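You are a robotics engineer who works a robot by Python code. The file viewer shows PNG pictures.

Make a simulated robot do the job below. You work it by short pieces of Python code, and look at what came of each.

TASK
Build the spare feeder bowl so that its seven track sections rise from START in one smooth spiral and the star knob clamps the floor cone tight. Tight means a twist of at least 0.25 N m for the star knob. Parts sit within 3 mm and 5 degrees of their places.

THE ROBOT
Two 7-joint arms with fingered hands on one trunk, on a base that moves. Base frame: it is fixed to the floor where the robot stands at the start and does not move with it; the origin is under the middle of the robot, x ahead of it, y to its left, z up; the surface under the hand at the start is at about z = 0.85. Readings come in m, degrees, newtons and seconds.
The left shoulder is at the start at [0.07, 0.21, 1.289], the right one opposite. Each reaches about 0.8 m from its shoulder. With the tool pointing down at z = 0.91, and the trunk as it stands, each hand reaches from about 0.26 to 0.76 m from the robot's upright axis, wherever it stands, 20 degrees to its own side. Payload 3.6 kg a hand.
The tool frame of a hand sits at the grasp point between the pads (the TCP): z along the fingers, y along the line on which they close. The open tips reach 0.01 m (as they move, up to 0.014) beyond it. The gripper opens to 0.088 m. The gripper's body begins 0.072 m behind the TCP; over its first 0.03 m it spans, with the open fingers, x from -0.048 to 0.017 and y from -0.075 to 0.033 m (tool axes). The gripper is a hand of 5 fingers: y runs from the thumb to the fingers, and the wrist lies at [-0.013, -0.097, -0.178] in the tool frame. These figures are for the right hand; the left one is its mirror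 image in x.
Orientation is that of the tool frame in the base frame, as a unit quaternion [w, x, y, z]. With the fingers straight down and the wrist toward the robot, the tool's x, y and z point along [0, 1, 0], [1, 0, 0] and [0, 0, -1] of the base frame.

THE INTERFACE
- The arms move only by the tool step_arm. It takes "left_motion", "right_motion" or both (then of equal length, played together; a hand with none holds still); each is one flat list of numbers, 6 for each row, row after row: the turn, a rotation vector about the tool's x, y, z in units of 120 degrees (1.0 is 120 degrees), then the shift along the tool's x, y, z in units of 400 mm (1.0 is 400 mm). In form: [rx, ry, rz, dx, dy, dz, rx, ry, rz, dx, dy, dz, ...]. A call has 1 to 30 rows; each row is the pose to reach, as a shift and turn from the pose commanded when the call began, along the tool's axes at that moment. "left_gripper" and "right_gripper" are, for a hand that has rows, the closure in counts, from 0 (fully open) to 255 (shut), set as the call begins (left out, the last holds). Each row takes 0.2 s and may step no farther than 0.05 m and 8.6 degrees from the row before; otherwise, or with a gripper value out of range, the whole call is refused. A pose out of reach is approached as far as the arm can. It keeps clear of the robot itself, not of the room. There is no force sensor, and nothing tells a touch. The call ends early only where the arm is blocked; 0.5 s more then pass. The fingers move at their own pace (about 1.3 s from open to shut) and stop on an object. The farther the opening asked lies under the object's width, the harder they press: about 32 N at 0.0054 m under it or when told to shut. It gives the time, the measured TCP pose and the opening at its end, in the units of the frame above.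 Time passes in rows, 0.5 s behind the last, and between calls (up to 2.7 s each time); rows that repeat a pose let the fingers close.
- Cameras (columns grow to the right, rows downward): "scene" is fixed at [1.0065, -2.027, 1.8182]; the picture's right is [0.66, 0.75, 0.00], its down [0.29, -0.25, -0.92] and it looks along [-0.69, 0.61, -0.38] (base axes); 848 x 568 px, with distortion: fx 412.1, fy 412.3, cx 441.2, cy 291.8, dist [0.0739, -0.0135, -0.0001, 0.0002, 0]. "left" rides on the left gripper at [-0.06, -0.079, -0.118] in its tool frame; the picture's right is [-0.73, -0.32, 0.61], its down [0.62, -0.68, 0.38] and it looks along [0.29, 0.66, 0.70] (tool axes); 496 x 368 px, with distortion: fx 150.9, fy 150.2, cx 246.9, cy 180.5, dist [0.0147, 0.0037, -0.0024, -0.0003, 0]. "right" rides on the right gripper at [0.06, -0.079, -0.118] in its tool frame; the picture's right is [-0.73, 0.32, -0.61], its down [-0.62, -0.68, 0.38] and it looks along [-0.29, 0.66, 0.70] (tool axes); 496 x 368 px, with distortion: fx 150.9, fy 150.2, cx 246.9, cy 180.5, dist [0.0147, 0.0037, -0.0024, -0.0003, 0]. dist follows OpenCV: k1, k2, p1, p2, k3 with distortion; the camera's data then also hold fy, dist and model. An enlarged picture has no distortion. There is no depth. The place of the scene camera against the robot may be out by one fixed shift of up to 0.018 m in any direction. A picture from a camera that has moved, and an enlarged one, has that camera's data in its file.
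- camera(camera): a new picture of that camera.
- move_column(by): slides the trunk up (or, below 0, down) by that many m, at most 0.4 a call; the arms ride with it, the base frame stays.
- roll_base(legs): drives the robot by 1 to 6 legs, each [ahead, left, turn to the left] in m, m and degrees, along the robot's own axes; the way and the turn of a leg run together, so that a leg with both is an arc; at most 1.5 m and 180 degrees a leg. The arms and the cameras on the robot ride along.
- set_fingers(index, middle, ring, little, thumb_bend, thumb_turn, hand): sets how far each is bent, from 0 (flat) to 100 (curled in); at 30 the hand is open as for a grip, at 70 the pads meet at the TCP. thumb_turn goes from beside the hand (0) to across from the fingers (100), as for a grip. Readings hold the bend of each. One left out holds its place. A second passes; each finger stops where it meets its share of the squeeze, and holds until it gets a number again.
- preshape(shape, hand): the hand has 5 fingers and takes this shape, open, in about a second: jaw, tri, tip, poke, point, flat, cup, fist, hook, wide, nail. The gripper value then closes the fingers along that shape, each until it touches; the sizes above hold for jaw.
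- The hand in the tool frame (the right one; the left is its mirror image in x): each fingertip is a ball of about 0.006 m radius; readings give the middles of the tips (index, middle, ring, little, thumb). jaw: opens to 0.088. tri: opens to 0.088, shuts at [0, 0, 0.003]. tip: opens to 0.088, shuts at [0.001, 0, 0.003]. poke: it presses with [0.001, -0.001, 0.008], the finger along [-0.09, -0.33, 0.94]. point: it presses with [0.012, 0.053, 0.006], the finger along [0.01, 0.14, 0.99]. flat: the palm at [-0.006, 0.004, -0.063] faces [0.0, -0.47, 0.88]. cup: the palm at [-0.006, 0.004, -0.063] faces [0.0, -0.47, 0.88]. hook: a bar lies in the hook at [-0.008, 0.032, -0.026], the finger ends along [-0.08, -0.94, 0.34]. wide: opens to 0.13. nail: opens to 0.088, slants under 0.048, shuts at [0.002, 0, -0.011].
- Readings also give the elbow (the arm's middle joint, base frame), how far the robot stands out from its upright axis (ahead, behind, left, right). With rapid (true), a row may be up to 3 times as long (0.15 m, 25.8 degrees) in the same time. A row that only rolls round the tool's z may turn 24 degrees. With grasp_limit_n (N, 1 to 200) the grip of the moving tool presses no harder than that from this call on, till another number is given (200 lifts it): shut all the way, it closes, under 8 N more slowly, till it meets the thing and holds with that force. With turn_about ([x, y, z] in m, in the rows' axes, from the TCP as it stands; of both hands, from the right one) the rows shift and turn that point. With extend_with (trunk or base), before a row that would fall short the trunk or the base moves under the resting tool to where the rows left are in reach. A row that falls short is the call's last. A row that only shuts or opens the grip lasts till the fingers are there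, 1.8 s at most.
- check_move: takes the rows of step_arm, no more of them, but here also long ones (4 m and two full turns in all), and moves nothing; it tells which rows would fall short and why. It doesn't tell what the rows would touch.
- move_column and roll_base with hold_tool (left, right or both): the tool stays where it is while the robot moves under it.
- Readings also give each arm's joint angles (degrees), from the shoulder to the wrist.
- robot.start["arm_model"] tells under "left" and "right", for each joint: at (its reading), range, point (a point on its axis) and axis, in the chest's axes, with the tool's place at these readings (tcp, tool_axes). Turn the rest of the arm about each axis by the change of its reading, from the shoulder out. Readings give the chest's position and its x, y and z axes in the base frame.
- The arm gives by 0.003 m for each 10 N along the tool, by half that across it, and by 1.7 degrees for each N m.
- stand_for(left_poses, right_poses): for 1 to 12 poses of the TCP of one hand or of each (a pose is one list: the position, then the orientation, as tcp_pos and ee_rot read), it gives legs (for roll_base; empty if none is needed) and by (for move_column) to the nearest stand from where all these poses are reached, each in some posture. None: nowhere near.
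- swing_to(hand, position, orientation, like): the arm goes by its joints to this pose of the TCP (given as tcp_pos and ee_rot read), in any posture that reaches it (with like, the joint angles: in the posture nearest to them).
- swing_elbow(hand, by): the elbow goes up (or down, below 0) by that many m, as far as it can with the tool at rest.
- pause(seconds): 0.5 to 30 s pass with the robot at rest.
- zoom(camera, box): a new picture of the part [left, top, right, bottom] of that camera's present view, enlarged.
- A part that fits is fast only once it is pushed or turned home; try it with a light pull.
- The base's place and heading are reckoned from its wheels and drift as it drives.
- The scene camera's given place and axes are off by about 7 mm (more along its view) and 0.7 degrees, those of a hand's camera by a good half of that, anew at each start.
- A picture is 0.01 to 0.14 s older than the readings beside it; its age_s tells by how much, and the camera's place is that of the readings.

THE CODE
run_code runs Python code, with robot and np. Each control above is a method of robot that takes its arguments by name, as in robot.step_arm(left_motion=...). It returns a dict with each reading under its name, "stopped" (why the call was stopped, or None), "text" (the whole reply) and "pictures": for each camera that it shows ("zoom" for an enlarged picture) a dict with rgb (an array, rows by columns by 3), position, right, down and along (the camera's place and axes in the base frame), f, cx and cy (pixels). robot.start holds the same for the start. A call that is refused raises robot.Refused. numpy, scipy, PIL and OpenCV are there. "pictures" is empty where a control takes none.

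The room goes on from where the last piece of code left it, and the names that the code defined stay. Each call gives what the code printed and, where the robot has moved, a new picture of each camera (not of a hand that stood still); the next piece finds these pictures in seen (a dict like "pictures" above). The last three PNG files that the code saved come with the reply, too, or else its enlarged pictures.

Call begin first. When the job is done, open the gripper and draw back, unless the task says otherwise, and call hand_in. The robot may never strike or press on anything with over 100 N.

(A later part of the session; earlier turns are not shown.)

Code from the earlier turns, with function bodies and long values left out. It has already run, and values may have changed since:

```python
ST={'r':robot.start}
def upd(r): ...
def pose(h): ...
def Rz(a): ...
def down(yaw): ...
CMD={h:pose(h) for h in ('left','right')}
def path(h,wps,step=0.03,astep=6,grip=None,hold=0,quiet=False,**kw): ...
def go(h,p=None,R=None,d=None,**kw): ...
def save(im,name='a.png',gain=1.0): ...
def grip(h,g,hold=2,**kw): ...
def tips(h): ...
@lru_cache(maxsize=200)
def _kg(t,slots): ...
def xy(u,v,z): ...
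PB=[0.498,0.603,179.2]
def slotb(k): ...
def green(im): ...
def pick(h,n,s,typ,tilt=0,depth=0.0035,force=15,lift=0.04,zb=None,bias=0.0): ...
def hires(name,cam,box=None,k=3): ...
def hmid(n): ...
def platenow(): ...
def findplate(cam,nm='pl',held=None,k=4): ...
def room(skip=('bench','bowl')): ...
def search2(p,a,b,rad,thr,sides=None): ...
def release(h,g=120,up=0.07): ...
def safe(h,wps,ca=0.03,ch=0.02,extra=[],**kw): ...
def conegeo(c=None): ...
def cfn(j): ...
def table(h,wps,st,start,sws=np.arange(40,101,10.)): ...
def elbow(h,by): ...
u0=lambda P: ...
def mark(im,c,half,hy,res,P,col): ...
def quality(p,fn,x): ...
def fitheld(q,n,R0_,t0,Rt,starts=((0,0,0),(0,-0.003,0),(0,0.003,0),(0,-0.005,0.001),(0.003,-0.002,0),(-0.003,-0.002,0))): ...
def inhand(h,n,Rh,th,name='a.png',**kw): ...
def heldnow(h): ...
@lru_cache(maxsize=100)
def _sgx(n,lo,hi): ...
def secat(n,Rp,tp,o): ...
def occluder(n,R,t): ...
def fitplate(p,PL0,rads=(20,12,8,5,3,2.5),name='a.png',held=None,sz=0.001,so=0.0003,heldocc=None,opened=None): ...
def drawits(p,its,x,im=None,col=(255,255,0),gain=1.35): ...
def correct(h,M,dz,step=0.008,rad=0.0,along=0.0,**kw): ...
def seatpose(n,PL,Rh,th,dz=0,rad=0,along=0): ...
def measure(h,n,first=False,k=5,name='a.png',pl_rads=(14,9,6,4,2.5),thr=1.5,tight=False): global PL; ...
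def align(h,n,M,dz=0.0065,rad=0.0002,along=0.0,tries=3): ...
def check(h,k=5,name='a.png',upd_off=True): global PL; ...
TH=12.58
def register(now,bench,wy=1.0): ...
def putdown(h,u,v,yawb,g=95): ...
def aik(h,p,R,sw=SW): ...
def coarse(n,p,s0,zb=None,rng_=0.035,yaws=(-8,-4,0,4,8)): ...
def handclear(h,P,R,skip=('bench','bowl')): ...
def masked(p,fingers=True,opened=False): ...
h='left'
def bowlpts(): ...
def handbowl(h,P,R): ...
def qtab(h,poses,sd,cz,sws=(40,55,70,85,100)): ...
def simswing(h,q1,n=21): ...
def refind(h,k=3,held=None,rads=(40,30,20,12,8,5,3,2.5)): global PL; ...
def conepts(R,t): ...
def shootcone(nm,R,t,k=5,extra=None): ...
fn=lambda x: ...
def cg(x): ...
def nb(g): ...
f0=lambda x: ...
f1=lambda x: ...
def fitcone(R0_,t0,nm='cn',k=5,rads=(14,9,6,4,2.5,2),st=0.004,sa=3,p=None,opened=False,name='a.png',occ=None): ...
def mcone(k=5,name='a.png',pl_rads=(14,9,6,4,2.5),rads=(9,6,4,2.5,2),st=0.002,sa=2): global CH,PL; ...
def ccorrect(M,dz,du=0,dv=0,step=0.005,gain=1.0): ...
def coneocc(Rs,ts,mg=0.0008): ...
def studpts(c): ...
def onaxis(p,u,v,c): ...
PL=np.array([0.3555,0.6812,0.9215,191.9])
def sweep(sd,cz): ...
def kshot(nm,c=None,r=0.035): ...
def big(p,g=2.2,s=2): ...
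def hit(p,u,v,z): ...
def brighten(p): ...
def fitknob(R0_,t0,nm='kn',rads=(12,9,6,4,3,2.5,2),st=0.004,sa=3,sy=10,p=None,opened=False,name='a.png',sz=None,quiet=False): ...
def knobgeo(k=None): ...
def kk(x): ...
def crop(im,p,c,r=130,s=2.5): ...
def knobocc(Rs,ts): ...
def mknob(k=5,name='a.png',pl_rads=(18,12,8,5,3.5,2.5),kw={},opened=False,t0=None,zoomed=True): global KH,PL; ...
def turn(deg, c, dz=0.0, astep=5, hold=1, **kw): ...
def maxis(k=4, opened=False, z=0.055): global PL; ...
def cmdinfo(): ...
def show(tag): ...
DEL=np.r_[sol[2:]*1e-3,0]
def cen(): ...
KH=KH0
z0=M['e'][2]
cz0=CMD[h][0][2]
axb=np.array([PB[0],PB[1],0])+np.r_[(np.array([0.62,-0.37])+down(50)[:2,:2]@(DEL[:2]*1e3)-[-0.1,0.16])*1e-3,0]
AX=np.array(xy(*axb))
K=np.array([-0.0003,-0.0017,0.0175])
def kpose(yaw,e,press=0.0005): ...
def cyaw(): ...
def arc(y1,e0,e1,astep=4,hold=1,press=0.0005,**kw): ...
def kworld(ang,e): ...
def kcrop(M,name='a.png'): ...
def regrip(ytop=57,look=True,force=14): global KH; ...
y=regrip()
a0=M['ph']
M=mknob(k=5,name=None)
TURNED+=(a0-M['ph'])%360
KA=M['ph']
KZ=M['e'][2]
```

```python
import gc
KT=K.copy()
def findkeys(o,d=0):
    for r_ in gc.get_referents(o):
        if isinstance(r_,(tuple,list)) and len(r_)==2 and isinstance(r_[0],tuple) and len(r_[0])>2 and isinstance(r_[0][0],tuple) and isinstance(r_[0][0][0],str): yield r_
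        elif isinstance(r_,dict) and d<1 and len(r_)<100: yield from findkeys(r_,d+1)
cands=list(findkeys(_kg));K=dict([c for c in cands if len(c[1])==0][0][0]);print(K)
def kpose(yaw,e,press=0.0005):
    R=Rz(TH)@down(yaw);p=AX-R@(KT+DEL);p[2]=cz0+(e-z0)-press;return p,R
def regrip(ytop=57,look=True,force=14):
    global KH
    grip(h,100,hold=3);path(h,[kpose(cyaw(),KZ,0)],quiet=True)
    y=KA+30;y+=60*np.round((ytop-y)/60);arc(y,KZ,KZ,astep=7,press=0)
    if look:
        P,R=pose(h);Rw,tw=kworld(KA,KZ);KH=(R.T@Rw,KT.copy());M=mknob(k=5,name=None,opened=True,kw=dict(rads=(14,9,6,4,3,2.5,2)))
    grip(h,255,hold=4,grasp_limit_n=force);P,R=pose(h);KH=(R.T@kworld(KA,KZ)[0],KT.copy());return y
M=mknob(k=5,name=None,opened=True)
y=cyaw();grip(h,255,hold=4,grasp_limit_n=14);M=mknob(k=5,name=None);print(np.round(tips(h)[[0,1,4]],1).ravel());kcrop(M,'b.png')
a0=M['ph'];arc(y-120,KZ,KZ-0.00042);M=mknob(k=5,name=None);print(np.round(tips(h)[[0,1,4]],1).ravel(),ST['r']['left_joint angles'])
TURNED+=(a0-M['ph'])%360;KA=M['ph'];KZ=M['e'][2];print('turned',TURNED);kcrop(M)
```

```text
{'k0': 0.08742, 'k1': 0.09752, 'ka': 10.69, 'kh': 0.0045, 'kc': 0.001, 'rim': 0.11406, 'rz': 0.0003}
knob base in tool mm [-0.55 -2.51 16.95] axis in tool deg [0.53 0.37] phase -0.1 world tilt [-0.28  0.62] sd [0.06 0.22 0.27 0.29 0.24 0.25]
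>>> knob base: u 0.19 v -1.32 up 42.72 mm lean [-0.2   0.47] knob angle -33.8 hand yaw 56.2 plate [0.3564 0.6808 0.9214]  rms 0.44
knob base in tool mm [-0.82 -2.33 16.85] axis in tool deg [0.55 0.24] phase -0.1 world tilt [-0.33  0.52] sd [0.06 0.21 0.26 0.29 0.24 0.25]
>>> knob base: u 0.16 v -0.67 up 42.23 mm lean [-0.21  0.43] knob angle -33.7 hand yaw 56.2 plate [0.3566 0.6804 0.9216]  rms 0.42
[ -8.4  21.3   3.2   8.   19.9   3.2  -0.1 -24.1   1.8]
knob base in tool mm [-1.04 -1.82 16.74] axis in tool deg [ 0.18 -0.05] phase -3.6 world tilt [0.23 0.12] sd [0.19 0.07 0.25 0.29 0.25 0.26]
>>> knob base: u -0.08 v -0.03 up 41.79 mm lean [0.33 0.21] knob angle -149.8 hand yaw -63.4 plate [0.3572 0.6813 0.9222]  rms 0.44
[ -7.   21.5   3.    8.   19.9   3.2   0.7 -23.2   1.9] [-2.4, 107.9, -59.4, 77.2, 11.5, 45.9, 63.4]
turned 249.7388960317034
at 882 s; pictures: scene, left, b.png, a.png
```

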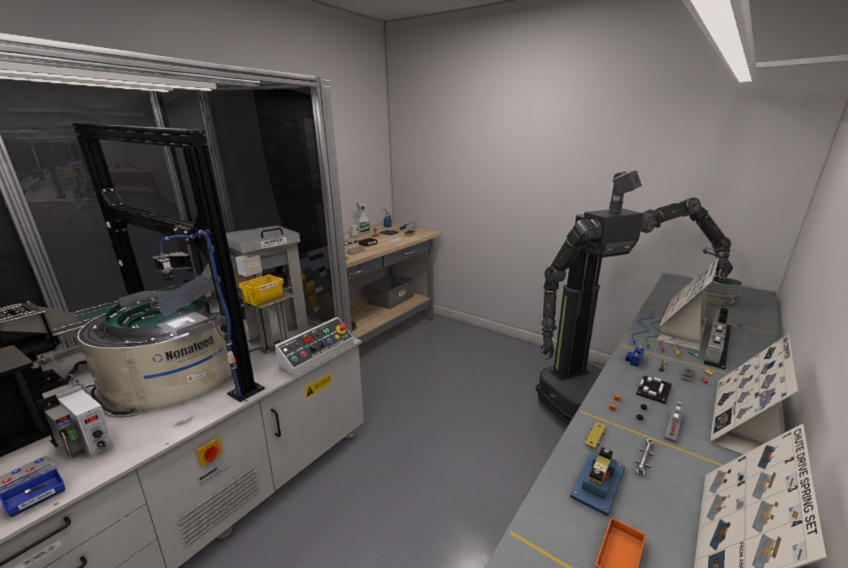

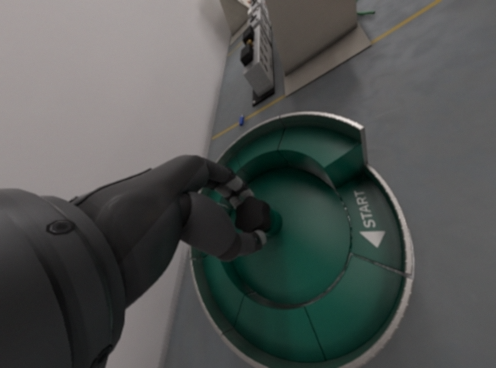

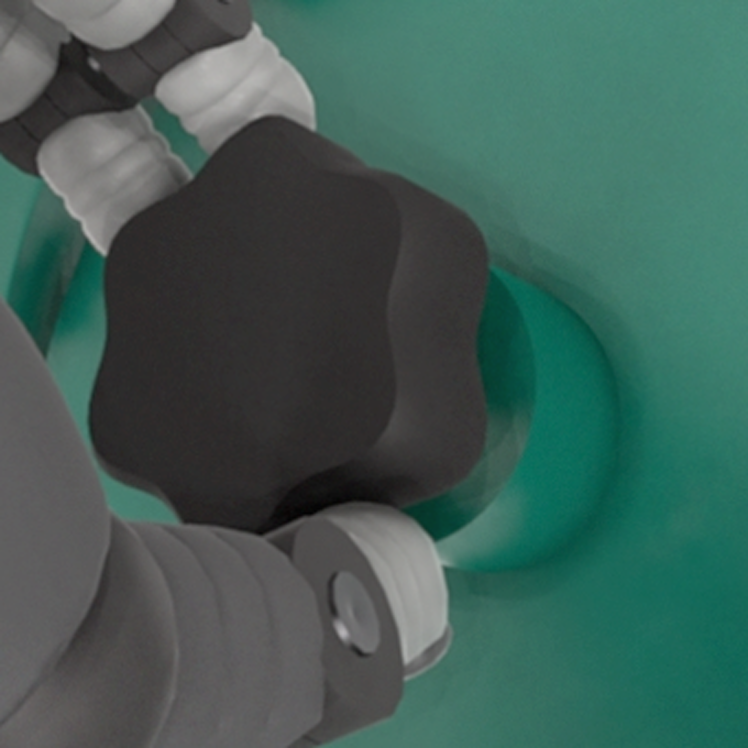

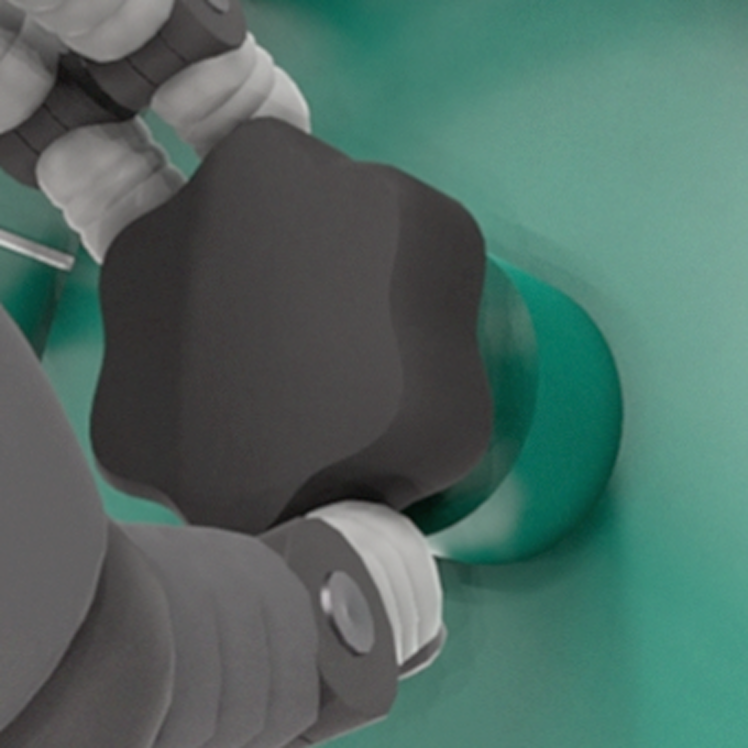

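```python
def stroke(yend=-70,force=14):
    global KA,KZ,TURNED,M
    y=regrip(38,look=False,force=force);d=y-yend
    arc(yend,KZ,KZ-0.00125*d/360);M=mknob(k=5,name=None,kw=dict(rads=(12,9,6,4,3,2.5,2)))
    t=(KA-M['ph'])%360;TURNED+=t;KA=M['ph'];KZ=M['e'][2];print('   stroke %.0f knob turned %.1f lag %.1f total %.0f z %.2f'%(d,t,d-t,TURNED,KZ*1e3),np.round(tips(h)[[0,1,4]],1).ravel(),ST['r']['left_joint angles'])
    return d-t
for i in range(4):
    lag=stroke()
    if abs(lag)>7 or KZ<0.0395: break
kcrop(M)
```

```text
knob base in tool mm [-1.33 -2.27 16.77] axis in tool deg [0.2  0.45] phase -3.4 world tilt [ 0.35 -0.15] sd [0.18 0.09 0.24 0.2  0.31 0.26]
>>> knob base: u -0.17 v -0.03 up 41.57 mm lean [ 0.24 -0.14] knob angle 83.4 hand yaw -70.1 plate [0.3569 0.6819 0.9215]  rms 0.46
   stroke 130 knob turned 126.9 lag 3.4 total 377 z 41.57 [ -6.2  21.6   2.5   7.2  19.1   2.8  -0.7 -23.7   2. ] [-8.0, 107.5, -54.7, 74.0, 10.6, 51.4, 59.5]
knob base in tool mm [-0.63 -1.93 17.06] axis in tool deg [0.3  0.23] phase -3.7 world tilt [ 0.25 -0.08] sd [0.18 0.09 0.24 0.3  0.22 0.26]
>>> knob base: u -0.08 v -0.11 up 41.05 mm lean [ 0.16 -0.04] knob angle -36.2 hand yaw -69.9 plate [0.3573 0.6813 0.9215]  rms 0.46
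   stroke 123 knob turned 119.6 lag 3.8 total 496 z 41.05 [ -6.4  20.1   3.4   8.   20.    3.8  -0.1 -22.7   3. ] [-17.2, 109.5, -51.2, 74.2, 18.8, 51.9, 54.4]
knob base in tool mm [-1.45 -1.79 17.22] axis in tool deg [0.04 0.41] phase -4.1 world tilt [ 0.37 -0.12] sd [0.18 0.09 0.24 0.26 0.24 0.25]
>>> knob base: u -0.25 v 0.02 up 40.87 mm lean [ 0.22 -0.14] knob angle -156.0 hand yaw -70.2 plate [0.3581 0.681  0.9215]  rms 0.46
   stroke 124 knob turned 119.8 lag 4.0 total 616 z 40.87 [ -6.1  21.7   3.7   8.2  19.4   3.1   1.3 -23.5   2.3] [-25.5, 111.7, -48.3, 73.7, 25.8, 53.8, 50.4]
knob base in tool mm [-0.94 -2.03 17.35] axis in tool deg [0.09 0.66] phase -3.2 world tilt [ 0.34 -0.28] sd [0.18 0.09 0.24 0.21 0.31 0.25]
>>> knob base: u -0.28 v 0.16 up 40.65 mm lean [ 0.28 -0.22] knob angle 83.3 hand yaw -69.9 plate [0.357  0.6822 0.9217]  rms 0.45
   stroke 124 knob turned 120.6 lag 3.3 total 737 z 40.65 [ -7.4  21.2   3.6   8.   19.8   3.    0.6 -23.    1.1] [91.1, 104.8, -117.1, 74.1, 139.3, -58.0, -90.2]
at 950 s; pictures: scene, left, a.png
```

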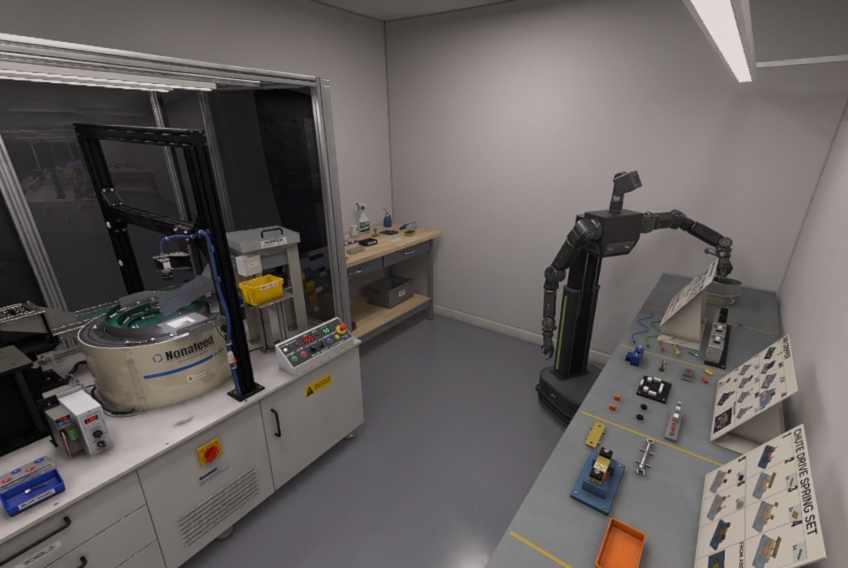

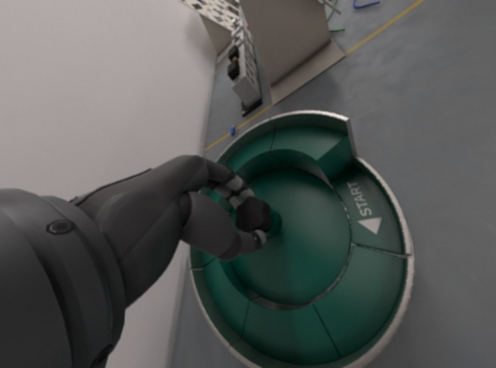

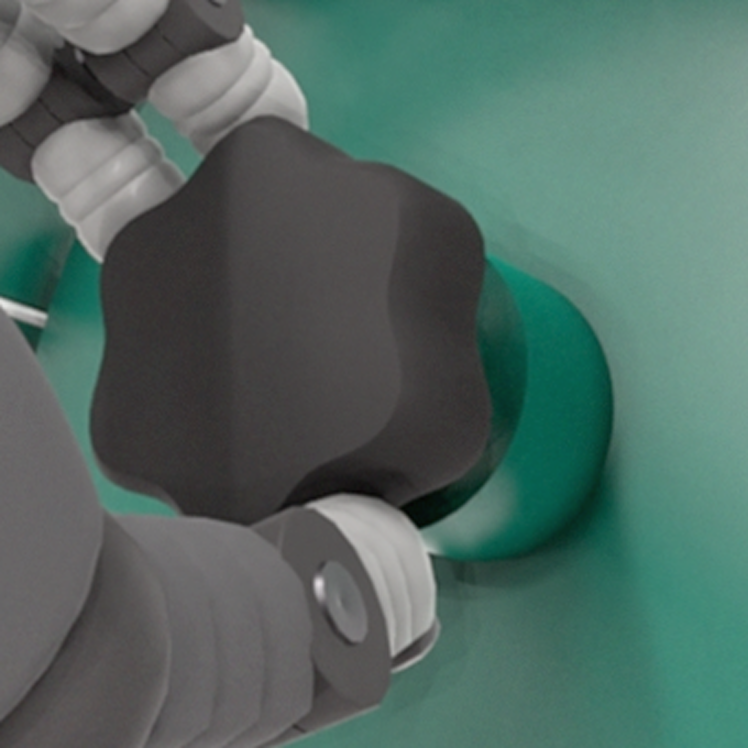

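```python
import io,contextlib
def quickphase(opened=False,rads=(14,9,6,4,3,2.5,2),sy=15):
    global KH
    P,R=pose(h)
    with contextlib.redirect_stdout(io.StringIO()): Rs,ts,P,R=fitknob(R@KH[0],P+R@KH[1],nm='kq',name=None,quiet=True,rads=rads,st=0.002,sa=1,sy=sy,opened=opened)
    KH=(R.T@Rs,R.T@(ts-P));ph=(np.degrees(np.arctan2(KH[0][1,0],KH[0][0,0]))+30)%60-30
    return ph,KH[1]*1e3
def stroke2(yend=-70,force=14,seg=25,lim=7):
    global KA,KZ,TURNED,M
    y=regrip(38,look=False,force=force);n=int(np.ceil((y-yend)/seg));stop=False;phs=[]
    for i in range(1,n+1):
        y1=y+(yend-y)*i/n;arc(y1,KZ-0.00125*(y-cyaw())/360,KZ-0.00125*(y-y1)/360);ph,t=quickphase();phs.append(round(ph,1))
        if abs(ph)>lim: stop=True;break
    d=y-cyaw();M=mknob(k=5,name=None,kw=dict(rads=(9,6,4,3,2.5,2)))
    t=(KA-M['ph']+30)%360-30;TURNED+=t;KA=M['ph'];KZ=M['e'][2];print('   stroke %.0f knob turned %.1f total %.0f z %.2f'%(d,t,TURNED,KZ*1e3),[float(a) for a in phs],np.round(tips(h)[[0,1,4]],1).ravel(),ST['r']['left_joint angles'])
    return stop
for i in range(4):
    if stroke2(): print('resists');break
kcrop(M)
```

```text
knob base in tool mm [-1.03 -2.35 17.12] axis in tool deg [0.25 0.29] phase -5.4 world tilt [ 0.48 -0.09] sd [0.17 0.08 0.23 0.3  0.22 0.25]
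>>> knob base: u -0.30 v 0.23 up 40.20 mm lean [ 0.43 -0.11] knob angle -34.5 hand yaw -69.8 plate [0.3562 0.6834 0.9208]  rms 0.47
   stroke 123 knob turned 117.8 total 854 z 40.20 [-2.1, -3.0, -3.2, -4.6, -5.4] [ -7.4  20.7   3.4   8.7  20.6   3.1   0.8 -24.1   1.8] [-29.0, 113.1, -47.6, 74.0, 29.7, 54.3, 48.3]
knob base in tool mm [-1.12 -2.43 17.02] axis in tool deg [0.31 0.47] phase -2.1 world tilt [ 0.45 -0.1 ] sd [0.17 0.08 0.23 0.28 0.25 0.24]
>>> knob base: u -0.38 v 0.01 up 39.65 mm lean [ 0.33 -0.12] knob angle -157.6 hand yaw -69.7 plate [0.3563 0.6816 0.9213]  rms 0.45
   stroke 126 knob turned 123.1 total 978 z 39.65 [-2.8, -2.3, -2.6, -2.0, -3.6, -2.1] [ -8.3  21.4   4.3   8.3  20.3   2.6   0.3 -24.    2. ] [12.4, 104.1, -65.7, 74.1, -3.2, 50.5, 68.1]
knob base in tool mm [-1.06 -1.45 17.12] axis in tool deg [0.51 0.24] phase -4.7 world tilt [0.36 0.05] sd [0.17 0.08 0.23 0.2  0.29 0.24]
>>> knob base: u -0.30 v 0.00 up 39.15 mm lean [ 0.3  -0.01] knob angle 84.9 hand yaw -69.8 plate [0.3564 0.6814 0.9209]  rms 0.46
   stroke 122 knob turned 117.5 total 1095 z 39.15 [-1.8, -3.4, -3.7, -3.7, -4.8] [ -8.4  22.5   3.9   7.3  20.6   2.9  -1.  -23.8   1.5] [11.9, 104.0, -65.5, 74.0, -2.9, 50.3, 67.6]
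knob base in tool mm [-0.7  -2.55 16.68] axis in tool deg [0.18 0.3 ] phase -3.5 world tilt [0.46 0.05] sd [0.17 0.09 0.23 0.32 0.22 0.25]
>>> knob base: u -0.26 v -0.09 up 38.70 mm lean [0.36 0.08] knob angle -36.3 hand yaw -69.8 plate [0.3561 0.6819 0.9207]  rms 0.45
   stroke 125 knob turned 121.2 total 1216 z 38.70 [-0.9, -1.3, -4.8, -3.3, -3.5] [ -7.5  19.8   4.2   7.7  18.9   4.1  -0.3 -24.2   2.8] [10.1, 103.7, -64.2, 73.5, -2.1, 50.7, 67.4]
at 1041 s; pictures: scene, a.png
```

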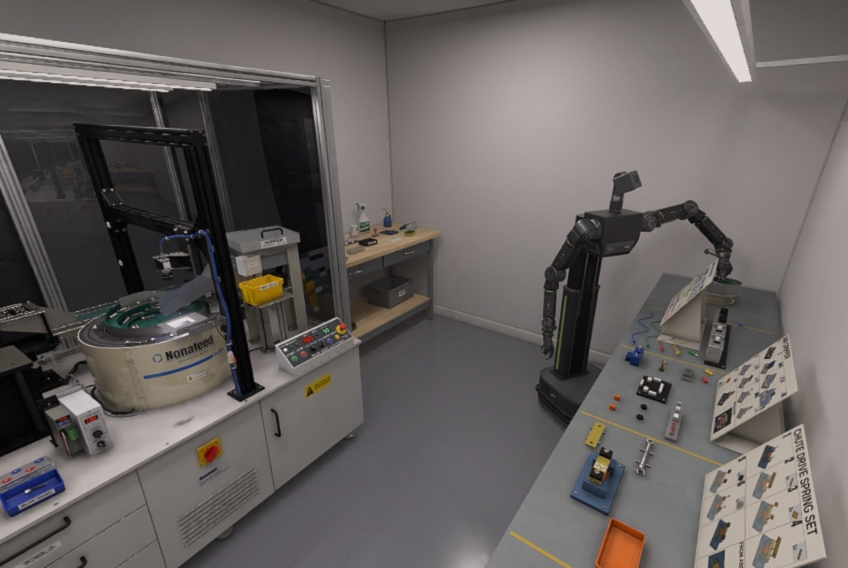

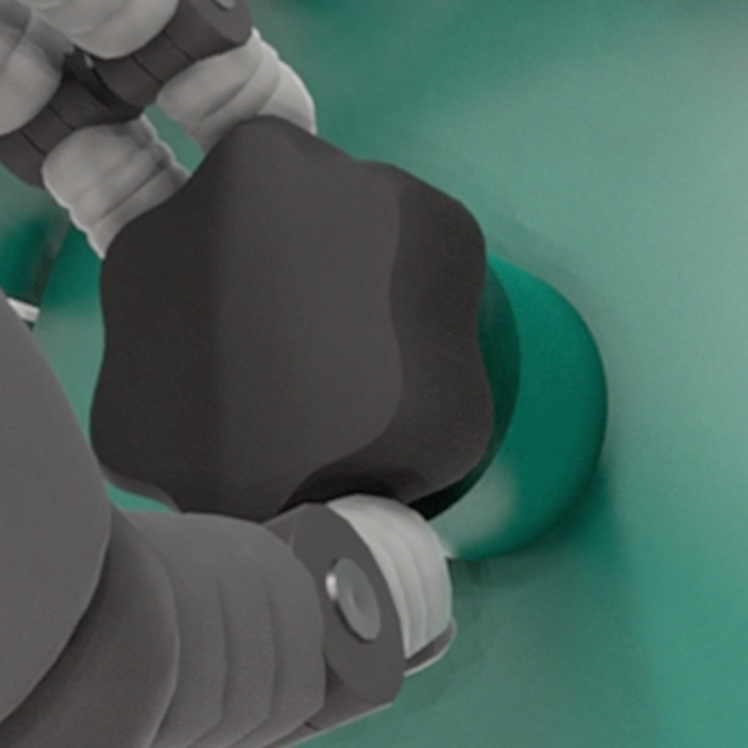

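```python
for i in range(4):
    if stroke2(seg=16,lim=7.5): print('resists');break
kcrop(M)
```

```text
knob base in tool mm [-0.27 -2.57 16.76] axis in tool deg [0.49 0.24] phase -1.7 world tilt [0.42 0.06] sd [0.17 0.08 0.23 0.29 0.26 0.25]
>>> knob base: u -0.32 v -0.03 up 38.31 mm lean [0.36 0.01] knob angle -158.3 hand yaw -70.0 plate [0.3562 0.6819 0.9221]  rms 0.45
   stroke 124 knob turned 122.0 total 1338 z 38.31 [-0.9, -2.4, -2.1, -2.3, -2.2, -2.6, -2.5, -4.0] [ -7.5  20.5   3.3   6.9  21.7   4.2   1.1 -23.4   1.3] [7.9, 104.1, -63.0, 73.9, -0.9, 50.3, 66.3]
knob base in tool mm [-0.33 -2.58 16.09] axis in tool deg [0.36 0.21] phase -3.3 world tilt [ 0.34 -0.02] sd [0.17 0.09 0.23 0.2  0.33 0.25]
>>> knob base: u -0.26 v -0.07 up 37.87 mm lean [ 0.27 -0.04] knob angle 83.3 hand yaw -70.0 plate [0.3564 0.682  0.9213]  rms 0.45
   stroke 122 knob turned 118.5 total 1457 z 37.87 [-3.8, -1.5, -1.3, -2.5, -3.0, -3.1, -4.6, -7.2] [ -8.   19.5   3.1   7.2  19.9   3.9   1.2 -24.    2.7] [5.2, 104.4, -61.3, 73.9, 0.7, 50.2, 65.3]
knob base in tool mm [-0.41 -1.69 15.71] axis in tool deg [0.61 0.45] phase -8.3 world tilt [0.25 0.68] sd [0.16 0.12 0.24 0.28 0.21 0.23]
>>> knob base: u -0.40 v -0.40 up 37.65 mm lean [0.11 0.57] knob angle 30.3 hand yaw -7.9 plate [0.3566 0.6806 0.9212]  rms 0.42
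   stroke 62 knob turned 52.9 total 1510 z 37.65 [-5.6, -5.8, -7.3, -8.7] [ -5.9  22.    3.2   7.9  20.9   2.7  -0.1 -23.3   1.4] [30.1, 112.9, -82.0, 103.3, 34.7, -6.3, 77.8]
resists
at 1108 s; pictures: scene, left, a.png
```

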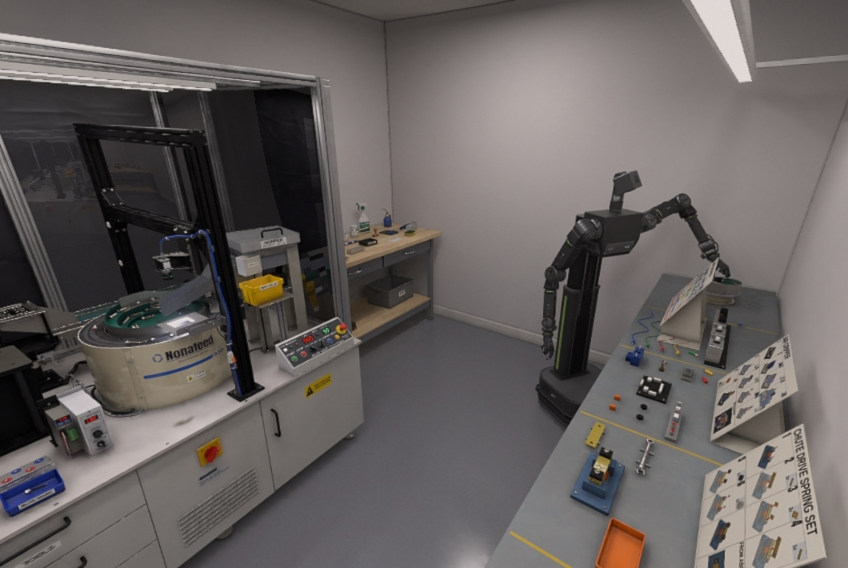

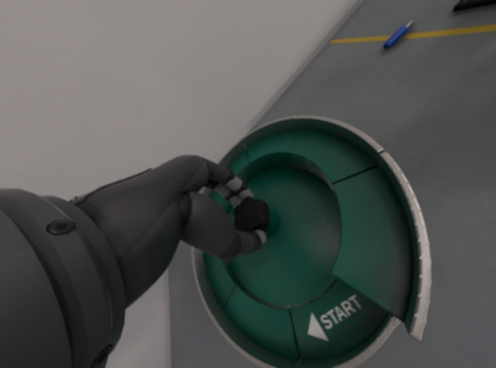

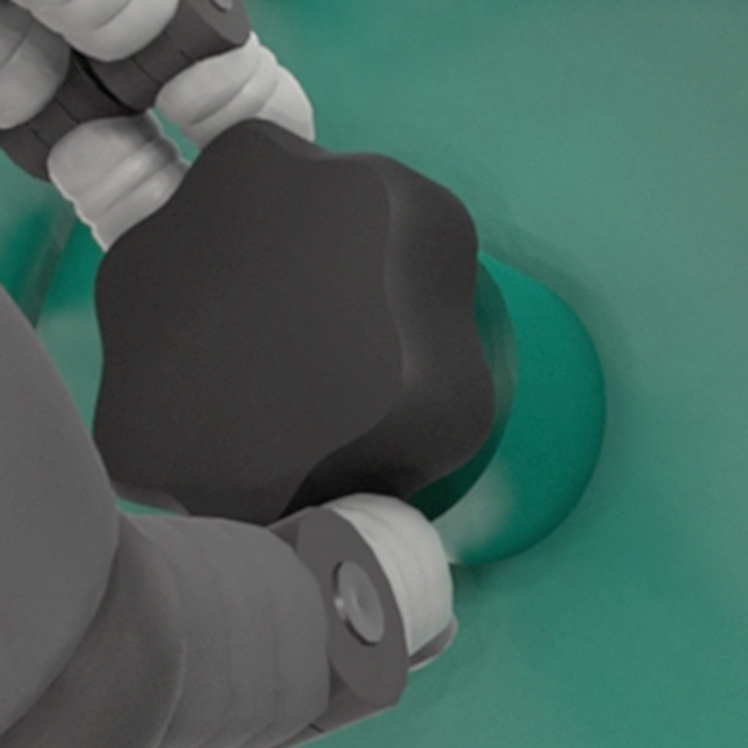

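```python
TL=[]
def tstep(d=10,press=0.0):
    global KA,TURNED,M
    arc(cyaw()-d,0.0377,0.0377,astep=2.5,press=press)
    with contextlib.redirect_stdout(io.StringIO()): M=mknob(k=5,name=None,kw=dict(rads=(16,12,9,6,4,3,2.5,2),sy=15))
    t=(KA-M['ph']+30)%60-30;TURNED+=t;KA=M['ph'];ph=(np.degrees(np.arctan2(KH[0][1,0],KH[0][0,0]))+30)%60-30
    P,R=pose(h);Rl=Rz(-TH)@R;ry=np.degrees(np.arctan2(Rl[1,1],Rl[0,1]))
    print('cmd %.1f | arm lag cam %.2f read %.2f | knob step %.1f total %.1f | phase %.1f in-hand'%(cyaw(),M['yaw']-cyaw(),ry-cyaw(),t,TURNED,ph),np.round(KH[1]*1e3,1),'z %.2f'%(M['e'][2]*1e3),'w',ST['r']['left_grip_width'],np.round(tips(h)[[0,1,4]][:,:2],1).ravel())
    TL.append((cyaw(),M['yaw'],TURNED,ph));return t,ph
for i in range(6):
    t,ph=tstep()
    if t<3 or abs(ph)>20: break
kcrop(M)
```

```text
cmd -18.4 | arm lag cam 0.37 read 0.26 | knob step 8.1 total 1517.7 | phase -10.2 in-hand [-1.  -1.8 15.9] z 37.75 w 0.0302 [ -5.9  22.    7.7  19.8   0.7 -23.5]
cmd -28.4 | arm lag cam 0.61 read 0.67 | knob step 4.6 total 1522.3 | phase -15.4 in-hand [-0.3 -1.2 16.5] z 36.87 w 0.0309 [ -5.9  22.    7.7  19.8  -0.3 -23. ]
cmd -38.4 | arm lag cam 0.59 read 0.62 | knob step 6.9 total 1529.3 | phase -18.5 in-hand [ 0.3 -2.1 16.6] z 37.26 w 0.0298 [ -7.1  21.    7.7  19.8   0.2 -23.7]
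cmd -48.4 | arm lag cam 0.69 read 0.61 | knob step 5.5 total 1534.8 | phase -22.9 in-hand [-0.2 -1.8 16.3] z 37.39 w 0.0298 [ -7.1  21.    7.7  19.8   0.  -23.2]
at 1116 s; pictures: scene, left, a.png
```

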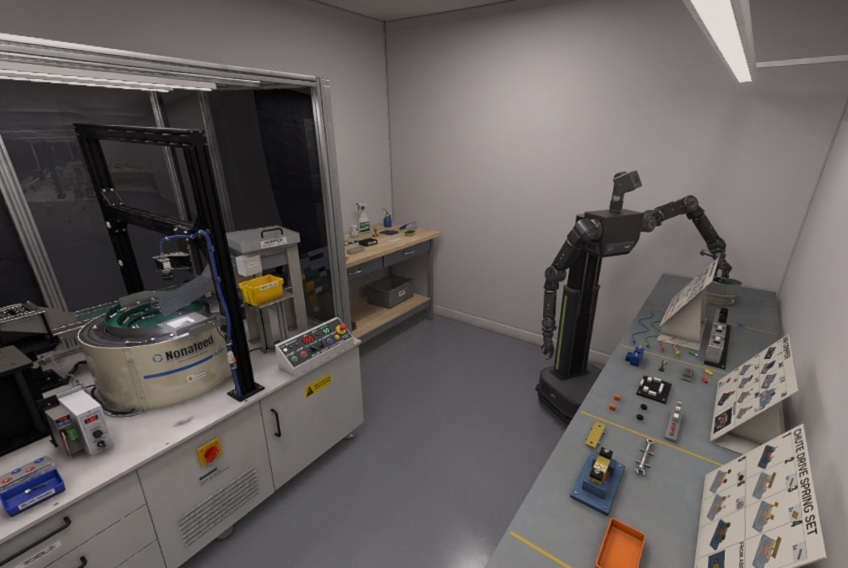

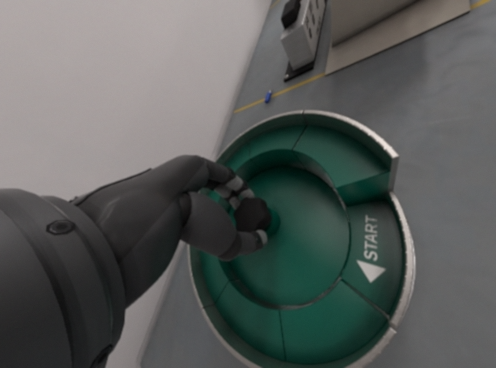

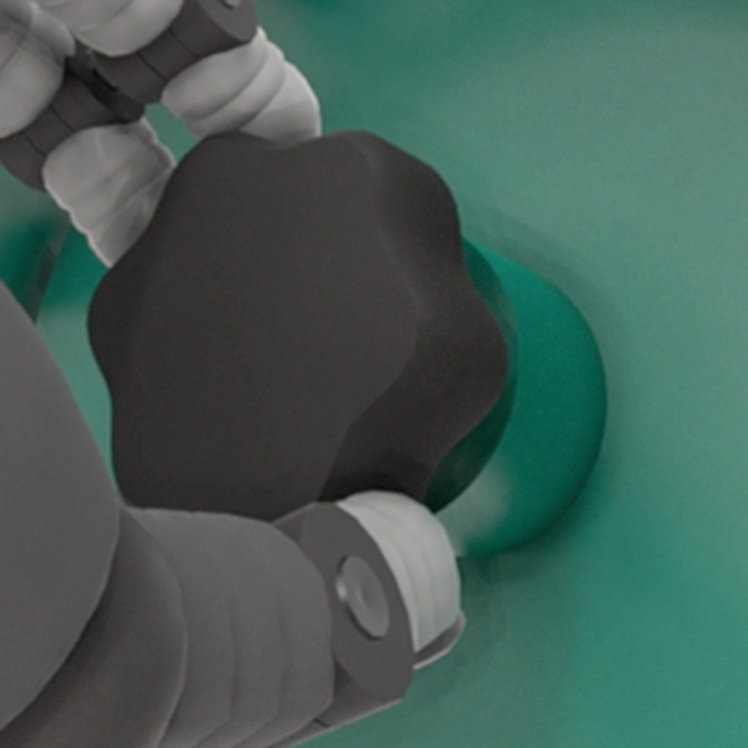

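```python
def look(opened,tag):
    global KA,TURNED,M
    with contextlib.redirect_stdout(io.StringIO()): M=mknob(k=5,name=None,opened=opened,kw=dict(rads=(16,12,9,6,4,3,2.5,2),sy=15))
    t=(KA-M['ph']+30)%60-30;TURNED+=t;KA=M['ph'];P,R=pose(h);Rl=Rz(-TH)@R;ry=np.degrees(np.arctan2(Rl[1,1],Rl[0,1]))
    print(tag,'cmd %.1f | arm lag cam %.2f read %.2f | knob step %.1f total %.1f angle %.1f z %.2f'%(cyaw(),M['yaw']-cyaw(),ry-cyaw(),t,TURNED,KA,M['e'][2]*1e3),'in-hand',np.round(KH[1]*1e3,1),'w',ST['r']['left_grip_width'])
grip(h,100,hold=4);look(True,'open')
KZ=0.0378
y=KA+30;y+=60*np.round((30-y)/60);arc(y+8,KZ,KZ,astep=7,press=0);arc(y,KZ,KZ,astep=2.5,press=0)
P,R=pose(h);KH=(R.T@kworld(KA,KZ)[0],KT.copy());look(True,'back')
grip(h,255,hold=4,grasp_limit_n=28);look(False,'closed');kcrop(M)
```

```text
open cmd -48.4 | arm lag cam 0.07 read 0.10 | knob step -1.7 total 1533.1 angle 6.9 z 37.81 in-hand [ 1.2 -1.9 15.2] w 0.0548
back cmd 36.9 | arm lag cam -0.47 read -0.14 | knob step 2.3 total 1535.4 angle 4.6 z 37.79 in-hand [-0.1 -1.2 16. ] w 0.0548
closed cmd 36.9 | arm lag cam -0.33 read 0.22 | knob step -0.0 total 1535.4 angle 4.6 z 37.79 in-hand [ 0.1 -1.7 15.7] w 0.025
at 1127 s; pictures: scene, left, a.png
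```

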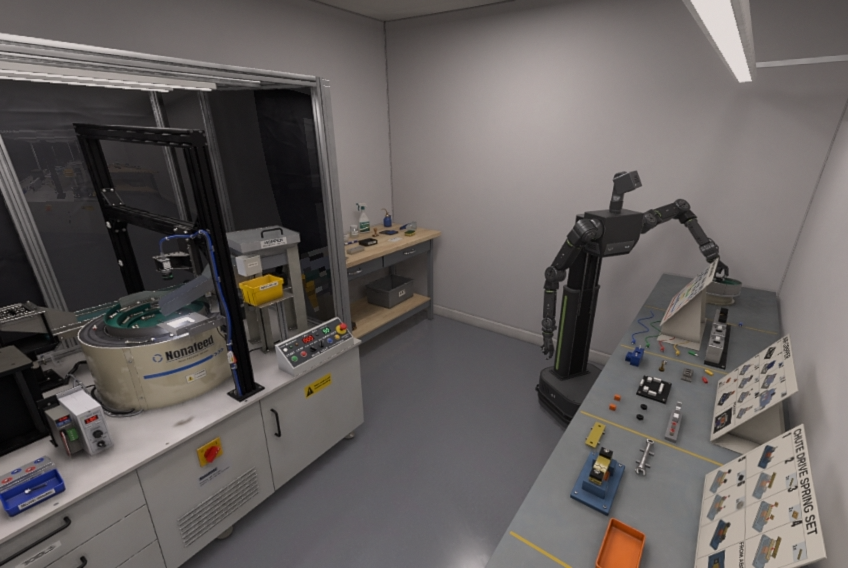

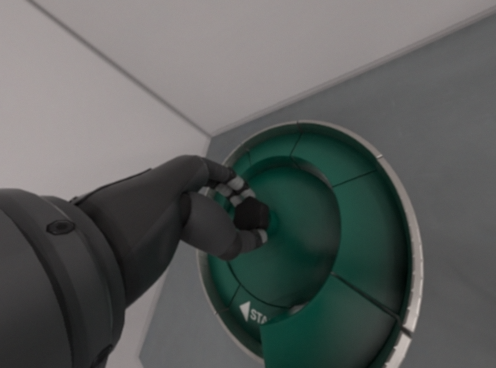

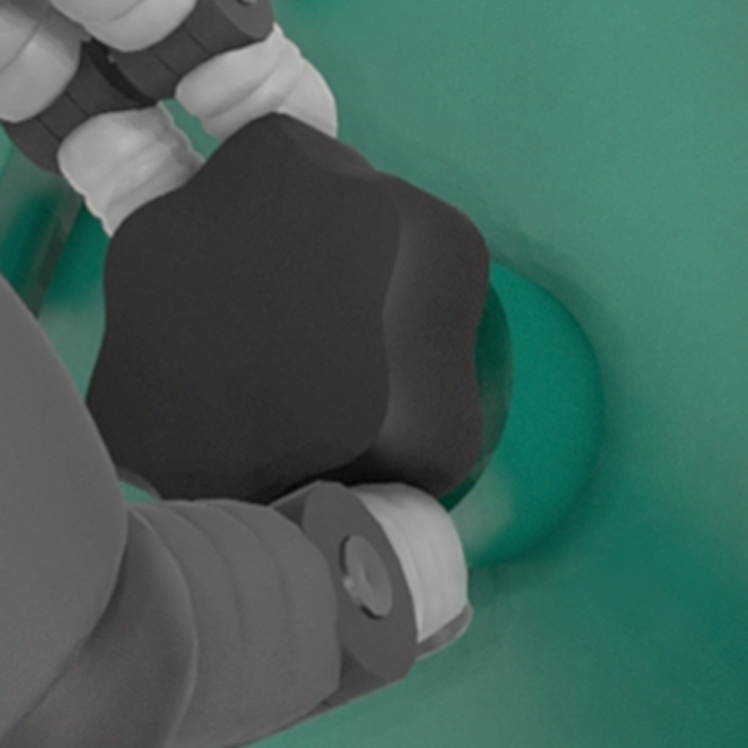

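```python
T0=TURNED
for i in range(7):
    t,ph=tstep(8)
    lag=M['yaw']-cyaw()
    if abs(ph)>20 or TURNED-T0>42 or lag>1.25 or (i>0 and t<1.5): break
kcrop(M)
```

```text
cmd 28.9 | arm lag cam 0.30 read 0.56 | knob step 0.2 total 1535.6 | phase -5.2 in-hand [-0.2 -1.7 15.8] z 37.68 w 0.0248 [ -8.8  21.4   9.8  20.1  -2.8 -22.8]
cmd 20.9 | arm lag cam 0.42 read 0.77 | knob step 2.4 total 1538.1 | phase -10.6 in-hand [-2.8 -1.8 15.6] z 37.74 w 0.024 [ -8.8  21.4   7.   18.3   0.9 -21.8]
cmd 12.9 | arm lag cam 0.63 read 0.96 | knob step 3.6 total 1541.7 | phase -14.8 in-hand [-3.7 -1.8 15.6] z 37.68 w 0.0239 [ -7.4  21.1   7.   18.3  -1.  -22.1]
cmd 4.9 | arm lag cam 0.51 read 0.95 | knob step 6.4 total 1548.1 | phase -16.5 in-hand [-3.3 -1.9 15.9] z 37.73 w 0.0235 [ -7.4  21.1   8.2  17.9  -1.6 -22.1]
cmd -3.1 | arm lag cam 1.04 read 1.27 | knob step 6.8 total 1554.9 | phase -17.2 in-hand [-3.3 -1.8 15.9] z 37.50 w 0.0233 [ -6.9  22.1   8.2  17.9  -1.4 -21.9]
cmd -11.1 | arm lag cam 0.80 read 0.98 | knob step 6.4 total 1561.3 | phase -19.0 in-hand [-2.3 -1.7 15.9] z 37.59 w 0.0234 [ -9.3  21.2   8.5  17.8   0.6 -21.8]
cmd -19.1 | arm lag cam 0.19 read 0.23 | knob step 3.7 total 1565.0 | phase -23.9 in-hand [ 0.2 -1.8 18.9] z 35.45 w 0.0036 [-6.  12.2  7.6 12.5  3.9 14.3]
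at 1141 s; pictures: scene, left, a.png
```

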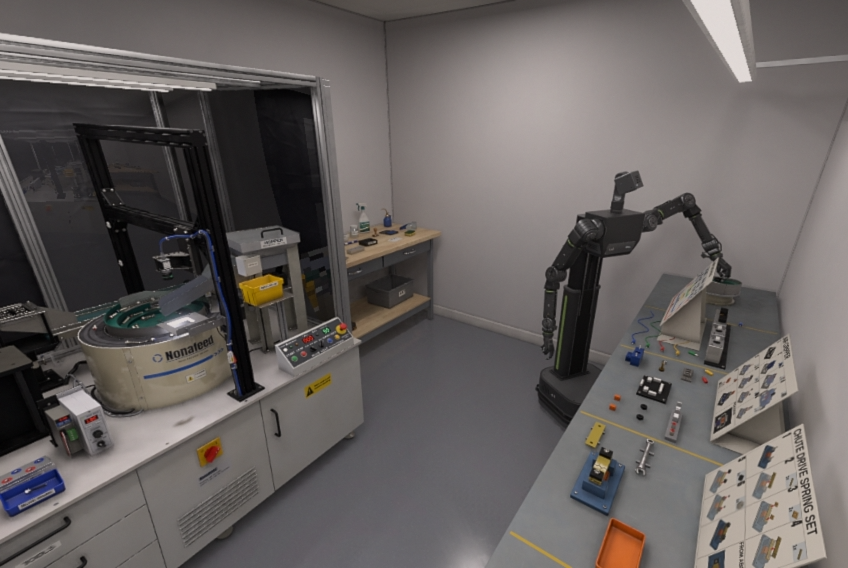

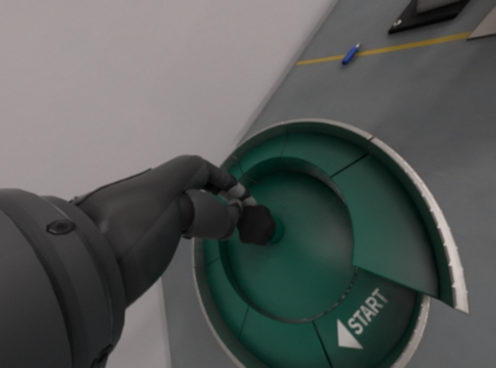

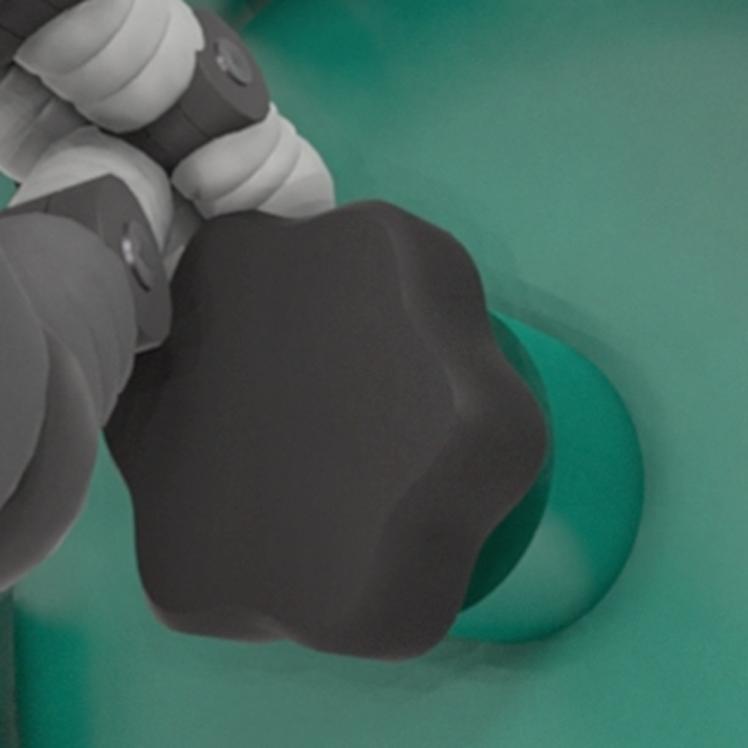

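```python
print(np.round(tips(h),1),ST['r']['left_bend'])
r=upd(robot.set_fingers(index=48,middle=48,hand='left'));print(r['left_bend'],np.round(tips(h),1))
go(h,d=[0,0,0.025],step=0.004)
grip(h,100,hold=5);print(ST['r']['left_shape'],ST['r']['left_bend'],np.round(tips(h),1))
P,R=pose(h);Rw,tw=kworld(KA,0.0377);KH=(R.T@Rw,R.T@(tw-P));look(True,'clear');kcrop(M)
print(mknob.log)
```

```text
[[ -6.   12.2   4. ]
 [  7.6  12.5   4.8]
 [ 21.   -4.3 -55.4]
 [ 31.   -4.7 -60.5]
 [  3.9  14.3  -9.5]] [64.0, 64.0, 100.0, 100.0, 79.0, 100.0]
[47.0, 47.0, 100.0, 100.0, 87.0, 100.0] [[ -5.3  30.6   4. ]
 [  7.   30.2   3.5]
 [ 21.   -4.3 -55.4]
 [ 31.   -4.7 -60.5]
 [ -2.3  19.4 -13.2]]
left at [0.3567 0.6814 1.0007] err mm [-2.4 -0.8 -1. ] deg [0.25 0.07 0.07] w 0.0053
tri [45.0, 46.0, 95.0, 96.0, 47.0, 100.0] [[ -7.8  32.4   4.4]
 [  6.2  33.    3.3]
 [ 20.7  -5.2 -46.6]
 [ 30.   -6.7 -51.9]
 [  0.8 -32.7   2.9]]
clear cmd -19.1 | arm lag cam -0.07 read 0.07 | knob step -2.4 total 1562.6 angle -22.6 z 37.98 in-hand [-0.  -1.1 40.6] w 0.053
  edges [(7, 7), (58, 72), (72, 72), (72, 72), (103, 104), (19, 72), (72, 72), (4, 72), (47, 72)] rms 0.40
plate [  0.3552   0.683    0.921  191.8856] tilt [0.01 0.07] sd [0.02 0.05 0.06 0.08 0.06 0.06] {5: [0.6, 0.2, -0.1], 6: [-0.0, -0.1, 0.2], 7: [0.6, -0.8, 0.0], 4: [0.4, 0.3, -1.2], 1: [0.4, 0.2, -0.3], 3: [0.5, 0.2, 0.4], 2: [0.4, -0.1, 0.1]}
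at 1147 s; pictures: scene, left, a.png
```

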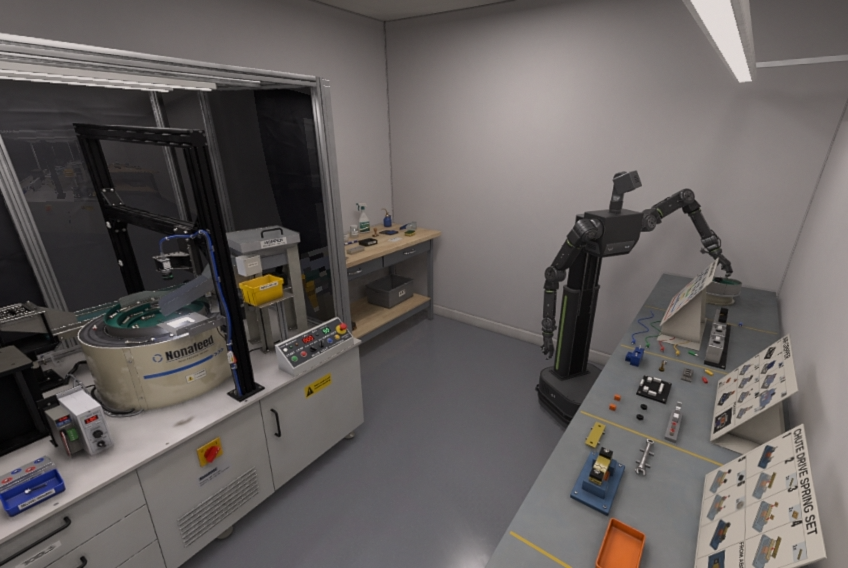

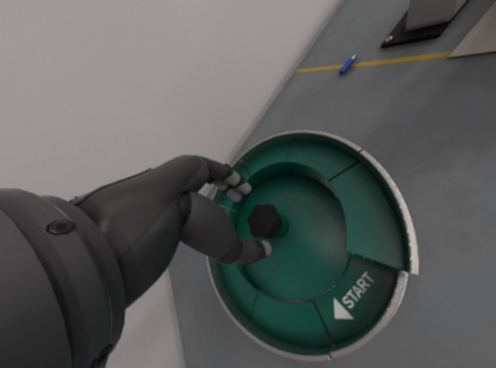

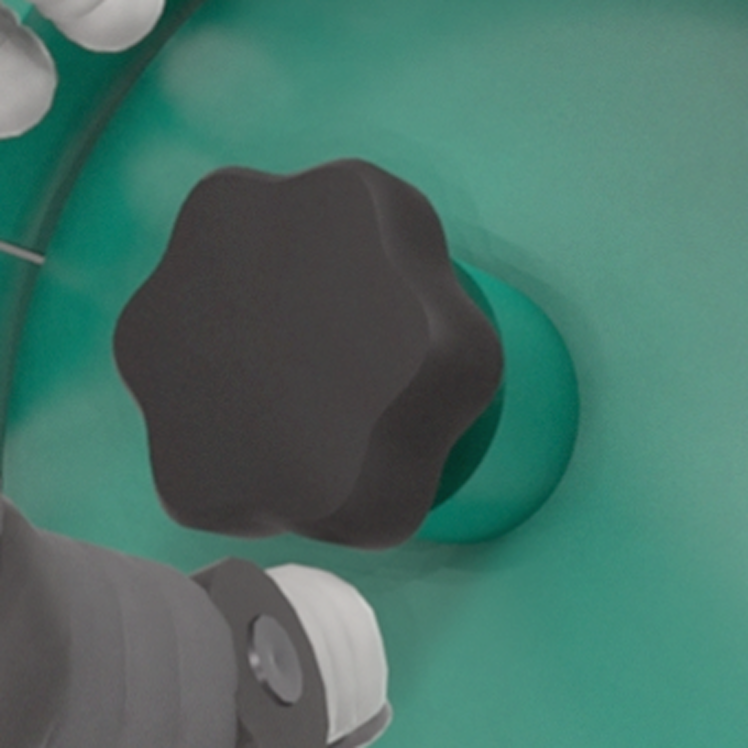

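```python
y=KA+30;y+=60*np.round((-40-y)/60);print(y)
arc(y+8,0.0377+0.025,0.0377+0.025,press=0,astep=5);arc(y,0.0377+0.025,0.0377+0.025,press=0,astep=2.5)
path(h,[kpose(y,0.0377,-0.001)],step=0.005,quiet=True,hold=1)
P,R=pose(h);KH=(R.T@kworld(KA,0.0377)[0],KT.copy());look(True,'open')
grip(h,255,hold=4,grasp_limit_n=22);look(False,'closed');T0=TURNED
for i in range(4):
    t,ph=tstep(4,press=-0.001)
    if abs(ph)>12.5 or TURNED-T0>2.5: break
kcrop(M)
grip(h,100,hold=4);look(True,'released')
```

```text
-52.59373883497366
open cmd -52.6 | arm lag cam -0.10 read -0.18 | knob step -0.2 total 1562.3 angle -22.3 z 37.53 in-hand [ 0.3 -1.9 17.3] w 0.053
closed cmd -52.6 | arm lag cam -0.15 read -0.18 | knob step 0.0 total 1562.3 angle -22.4 z 37.34 in-hand [ 0.2 -2.  17.4] w 0.028
cmd -56.6 | arm lag cam 0.12 read 0.07 | knob step -0.0 total 1562.3 | phase -4.1 in-hand [-0.4 -2.4 17.1] z 37.67 w 0.0282 [ -6.8  20.    8.   20.7  -0.3 -23.9]
cmd -60.6 | arm lag cam 0.35 read 0.37 | knob step -0.1 total 1562.2 | phase -8.0 in-hand [-0.7 -2.4 17.1] z 37.47 w 0.0274 [ -7.   20.4   6.3  19.   -1.5 -22.9]
cmd -64.6 | arm lag cam 0.71 read 0.96 | knob step 0.5 total 1562.7 | phase -11.2 in-hand [-1.7 -2.7 16.9] z 37.93 w 0.0269 [ -8.   20.7   6.3  19.   -1.5 -22.9]
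cmd -68.6 | arm lag cam 0.65 read 0.72 | knob step 0.3 total 1563.0 | phase -14.9 in-hand [-2.8 -2.8 16.8] z 37.92 w 0.0265 [ -7.7  20.8   7.8  17.1  -0.1 -23.2]
released cmd -68.6 | arm lag cam -0.15 read -0.22 | knob step -0.6 total 1562.4 angle -22.4 z 38.09 in-hand [-0.6 -3.  16.8] w 0.0553
at 1164 s; pictures: scene, left, a.png
```

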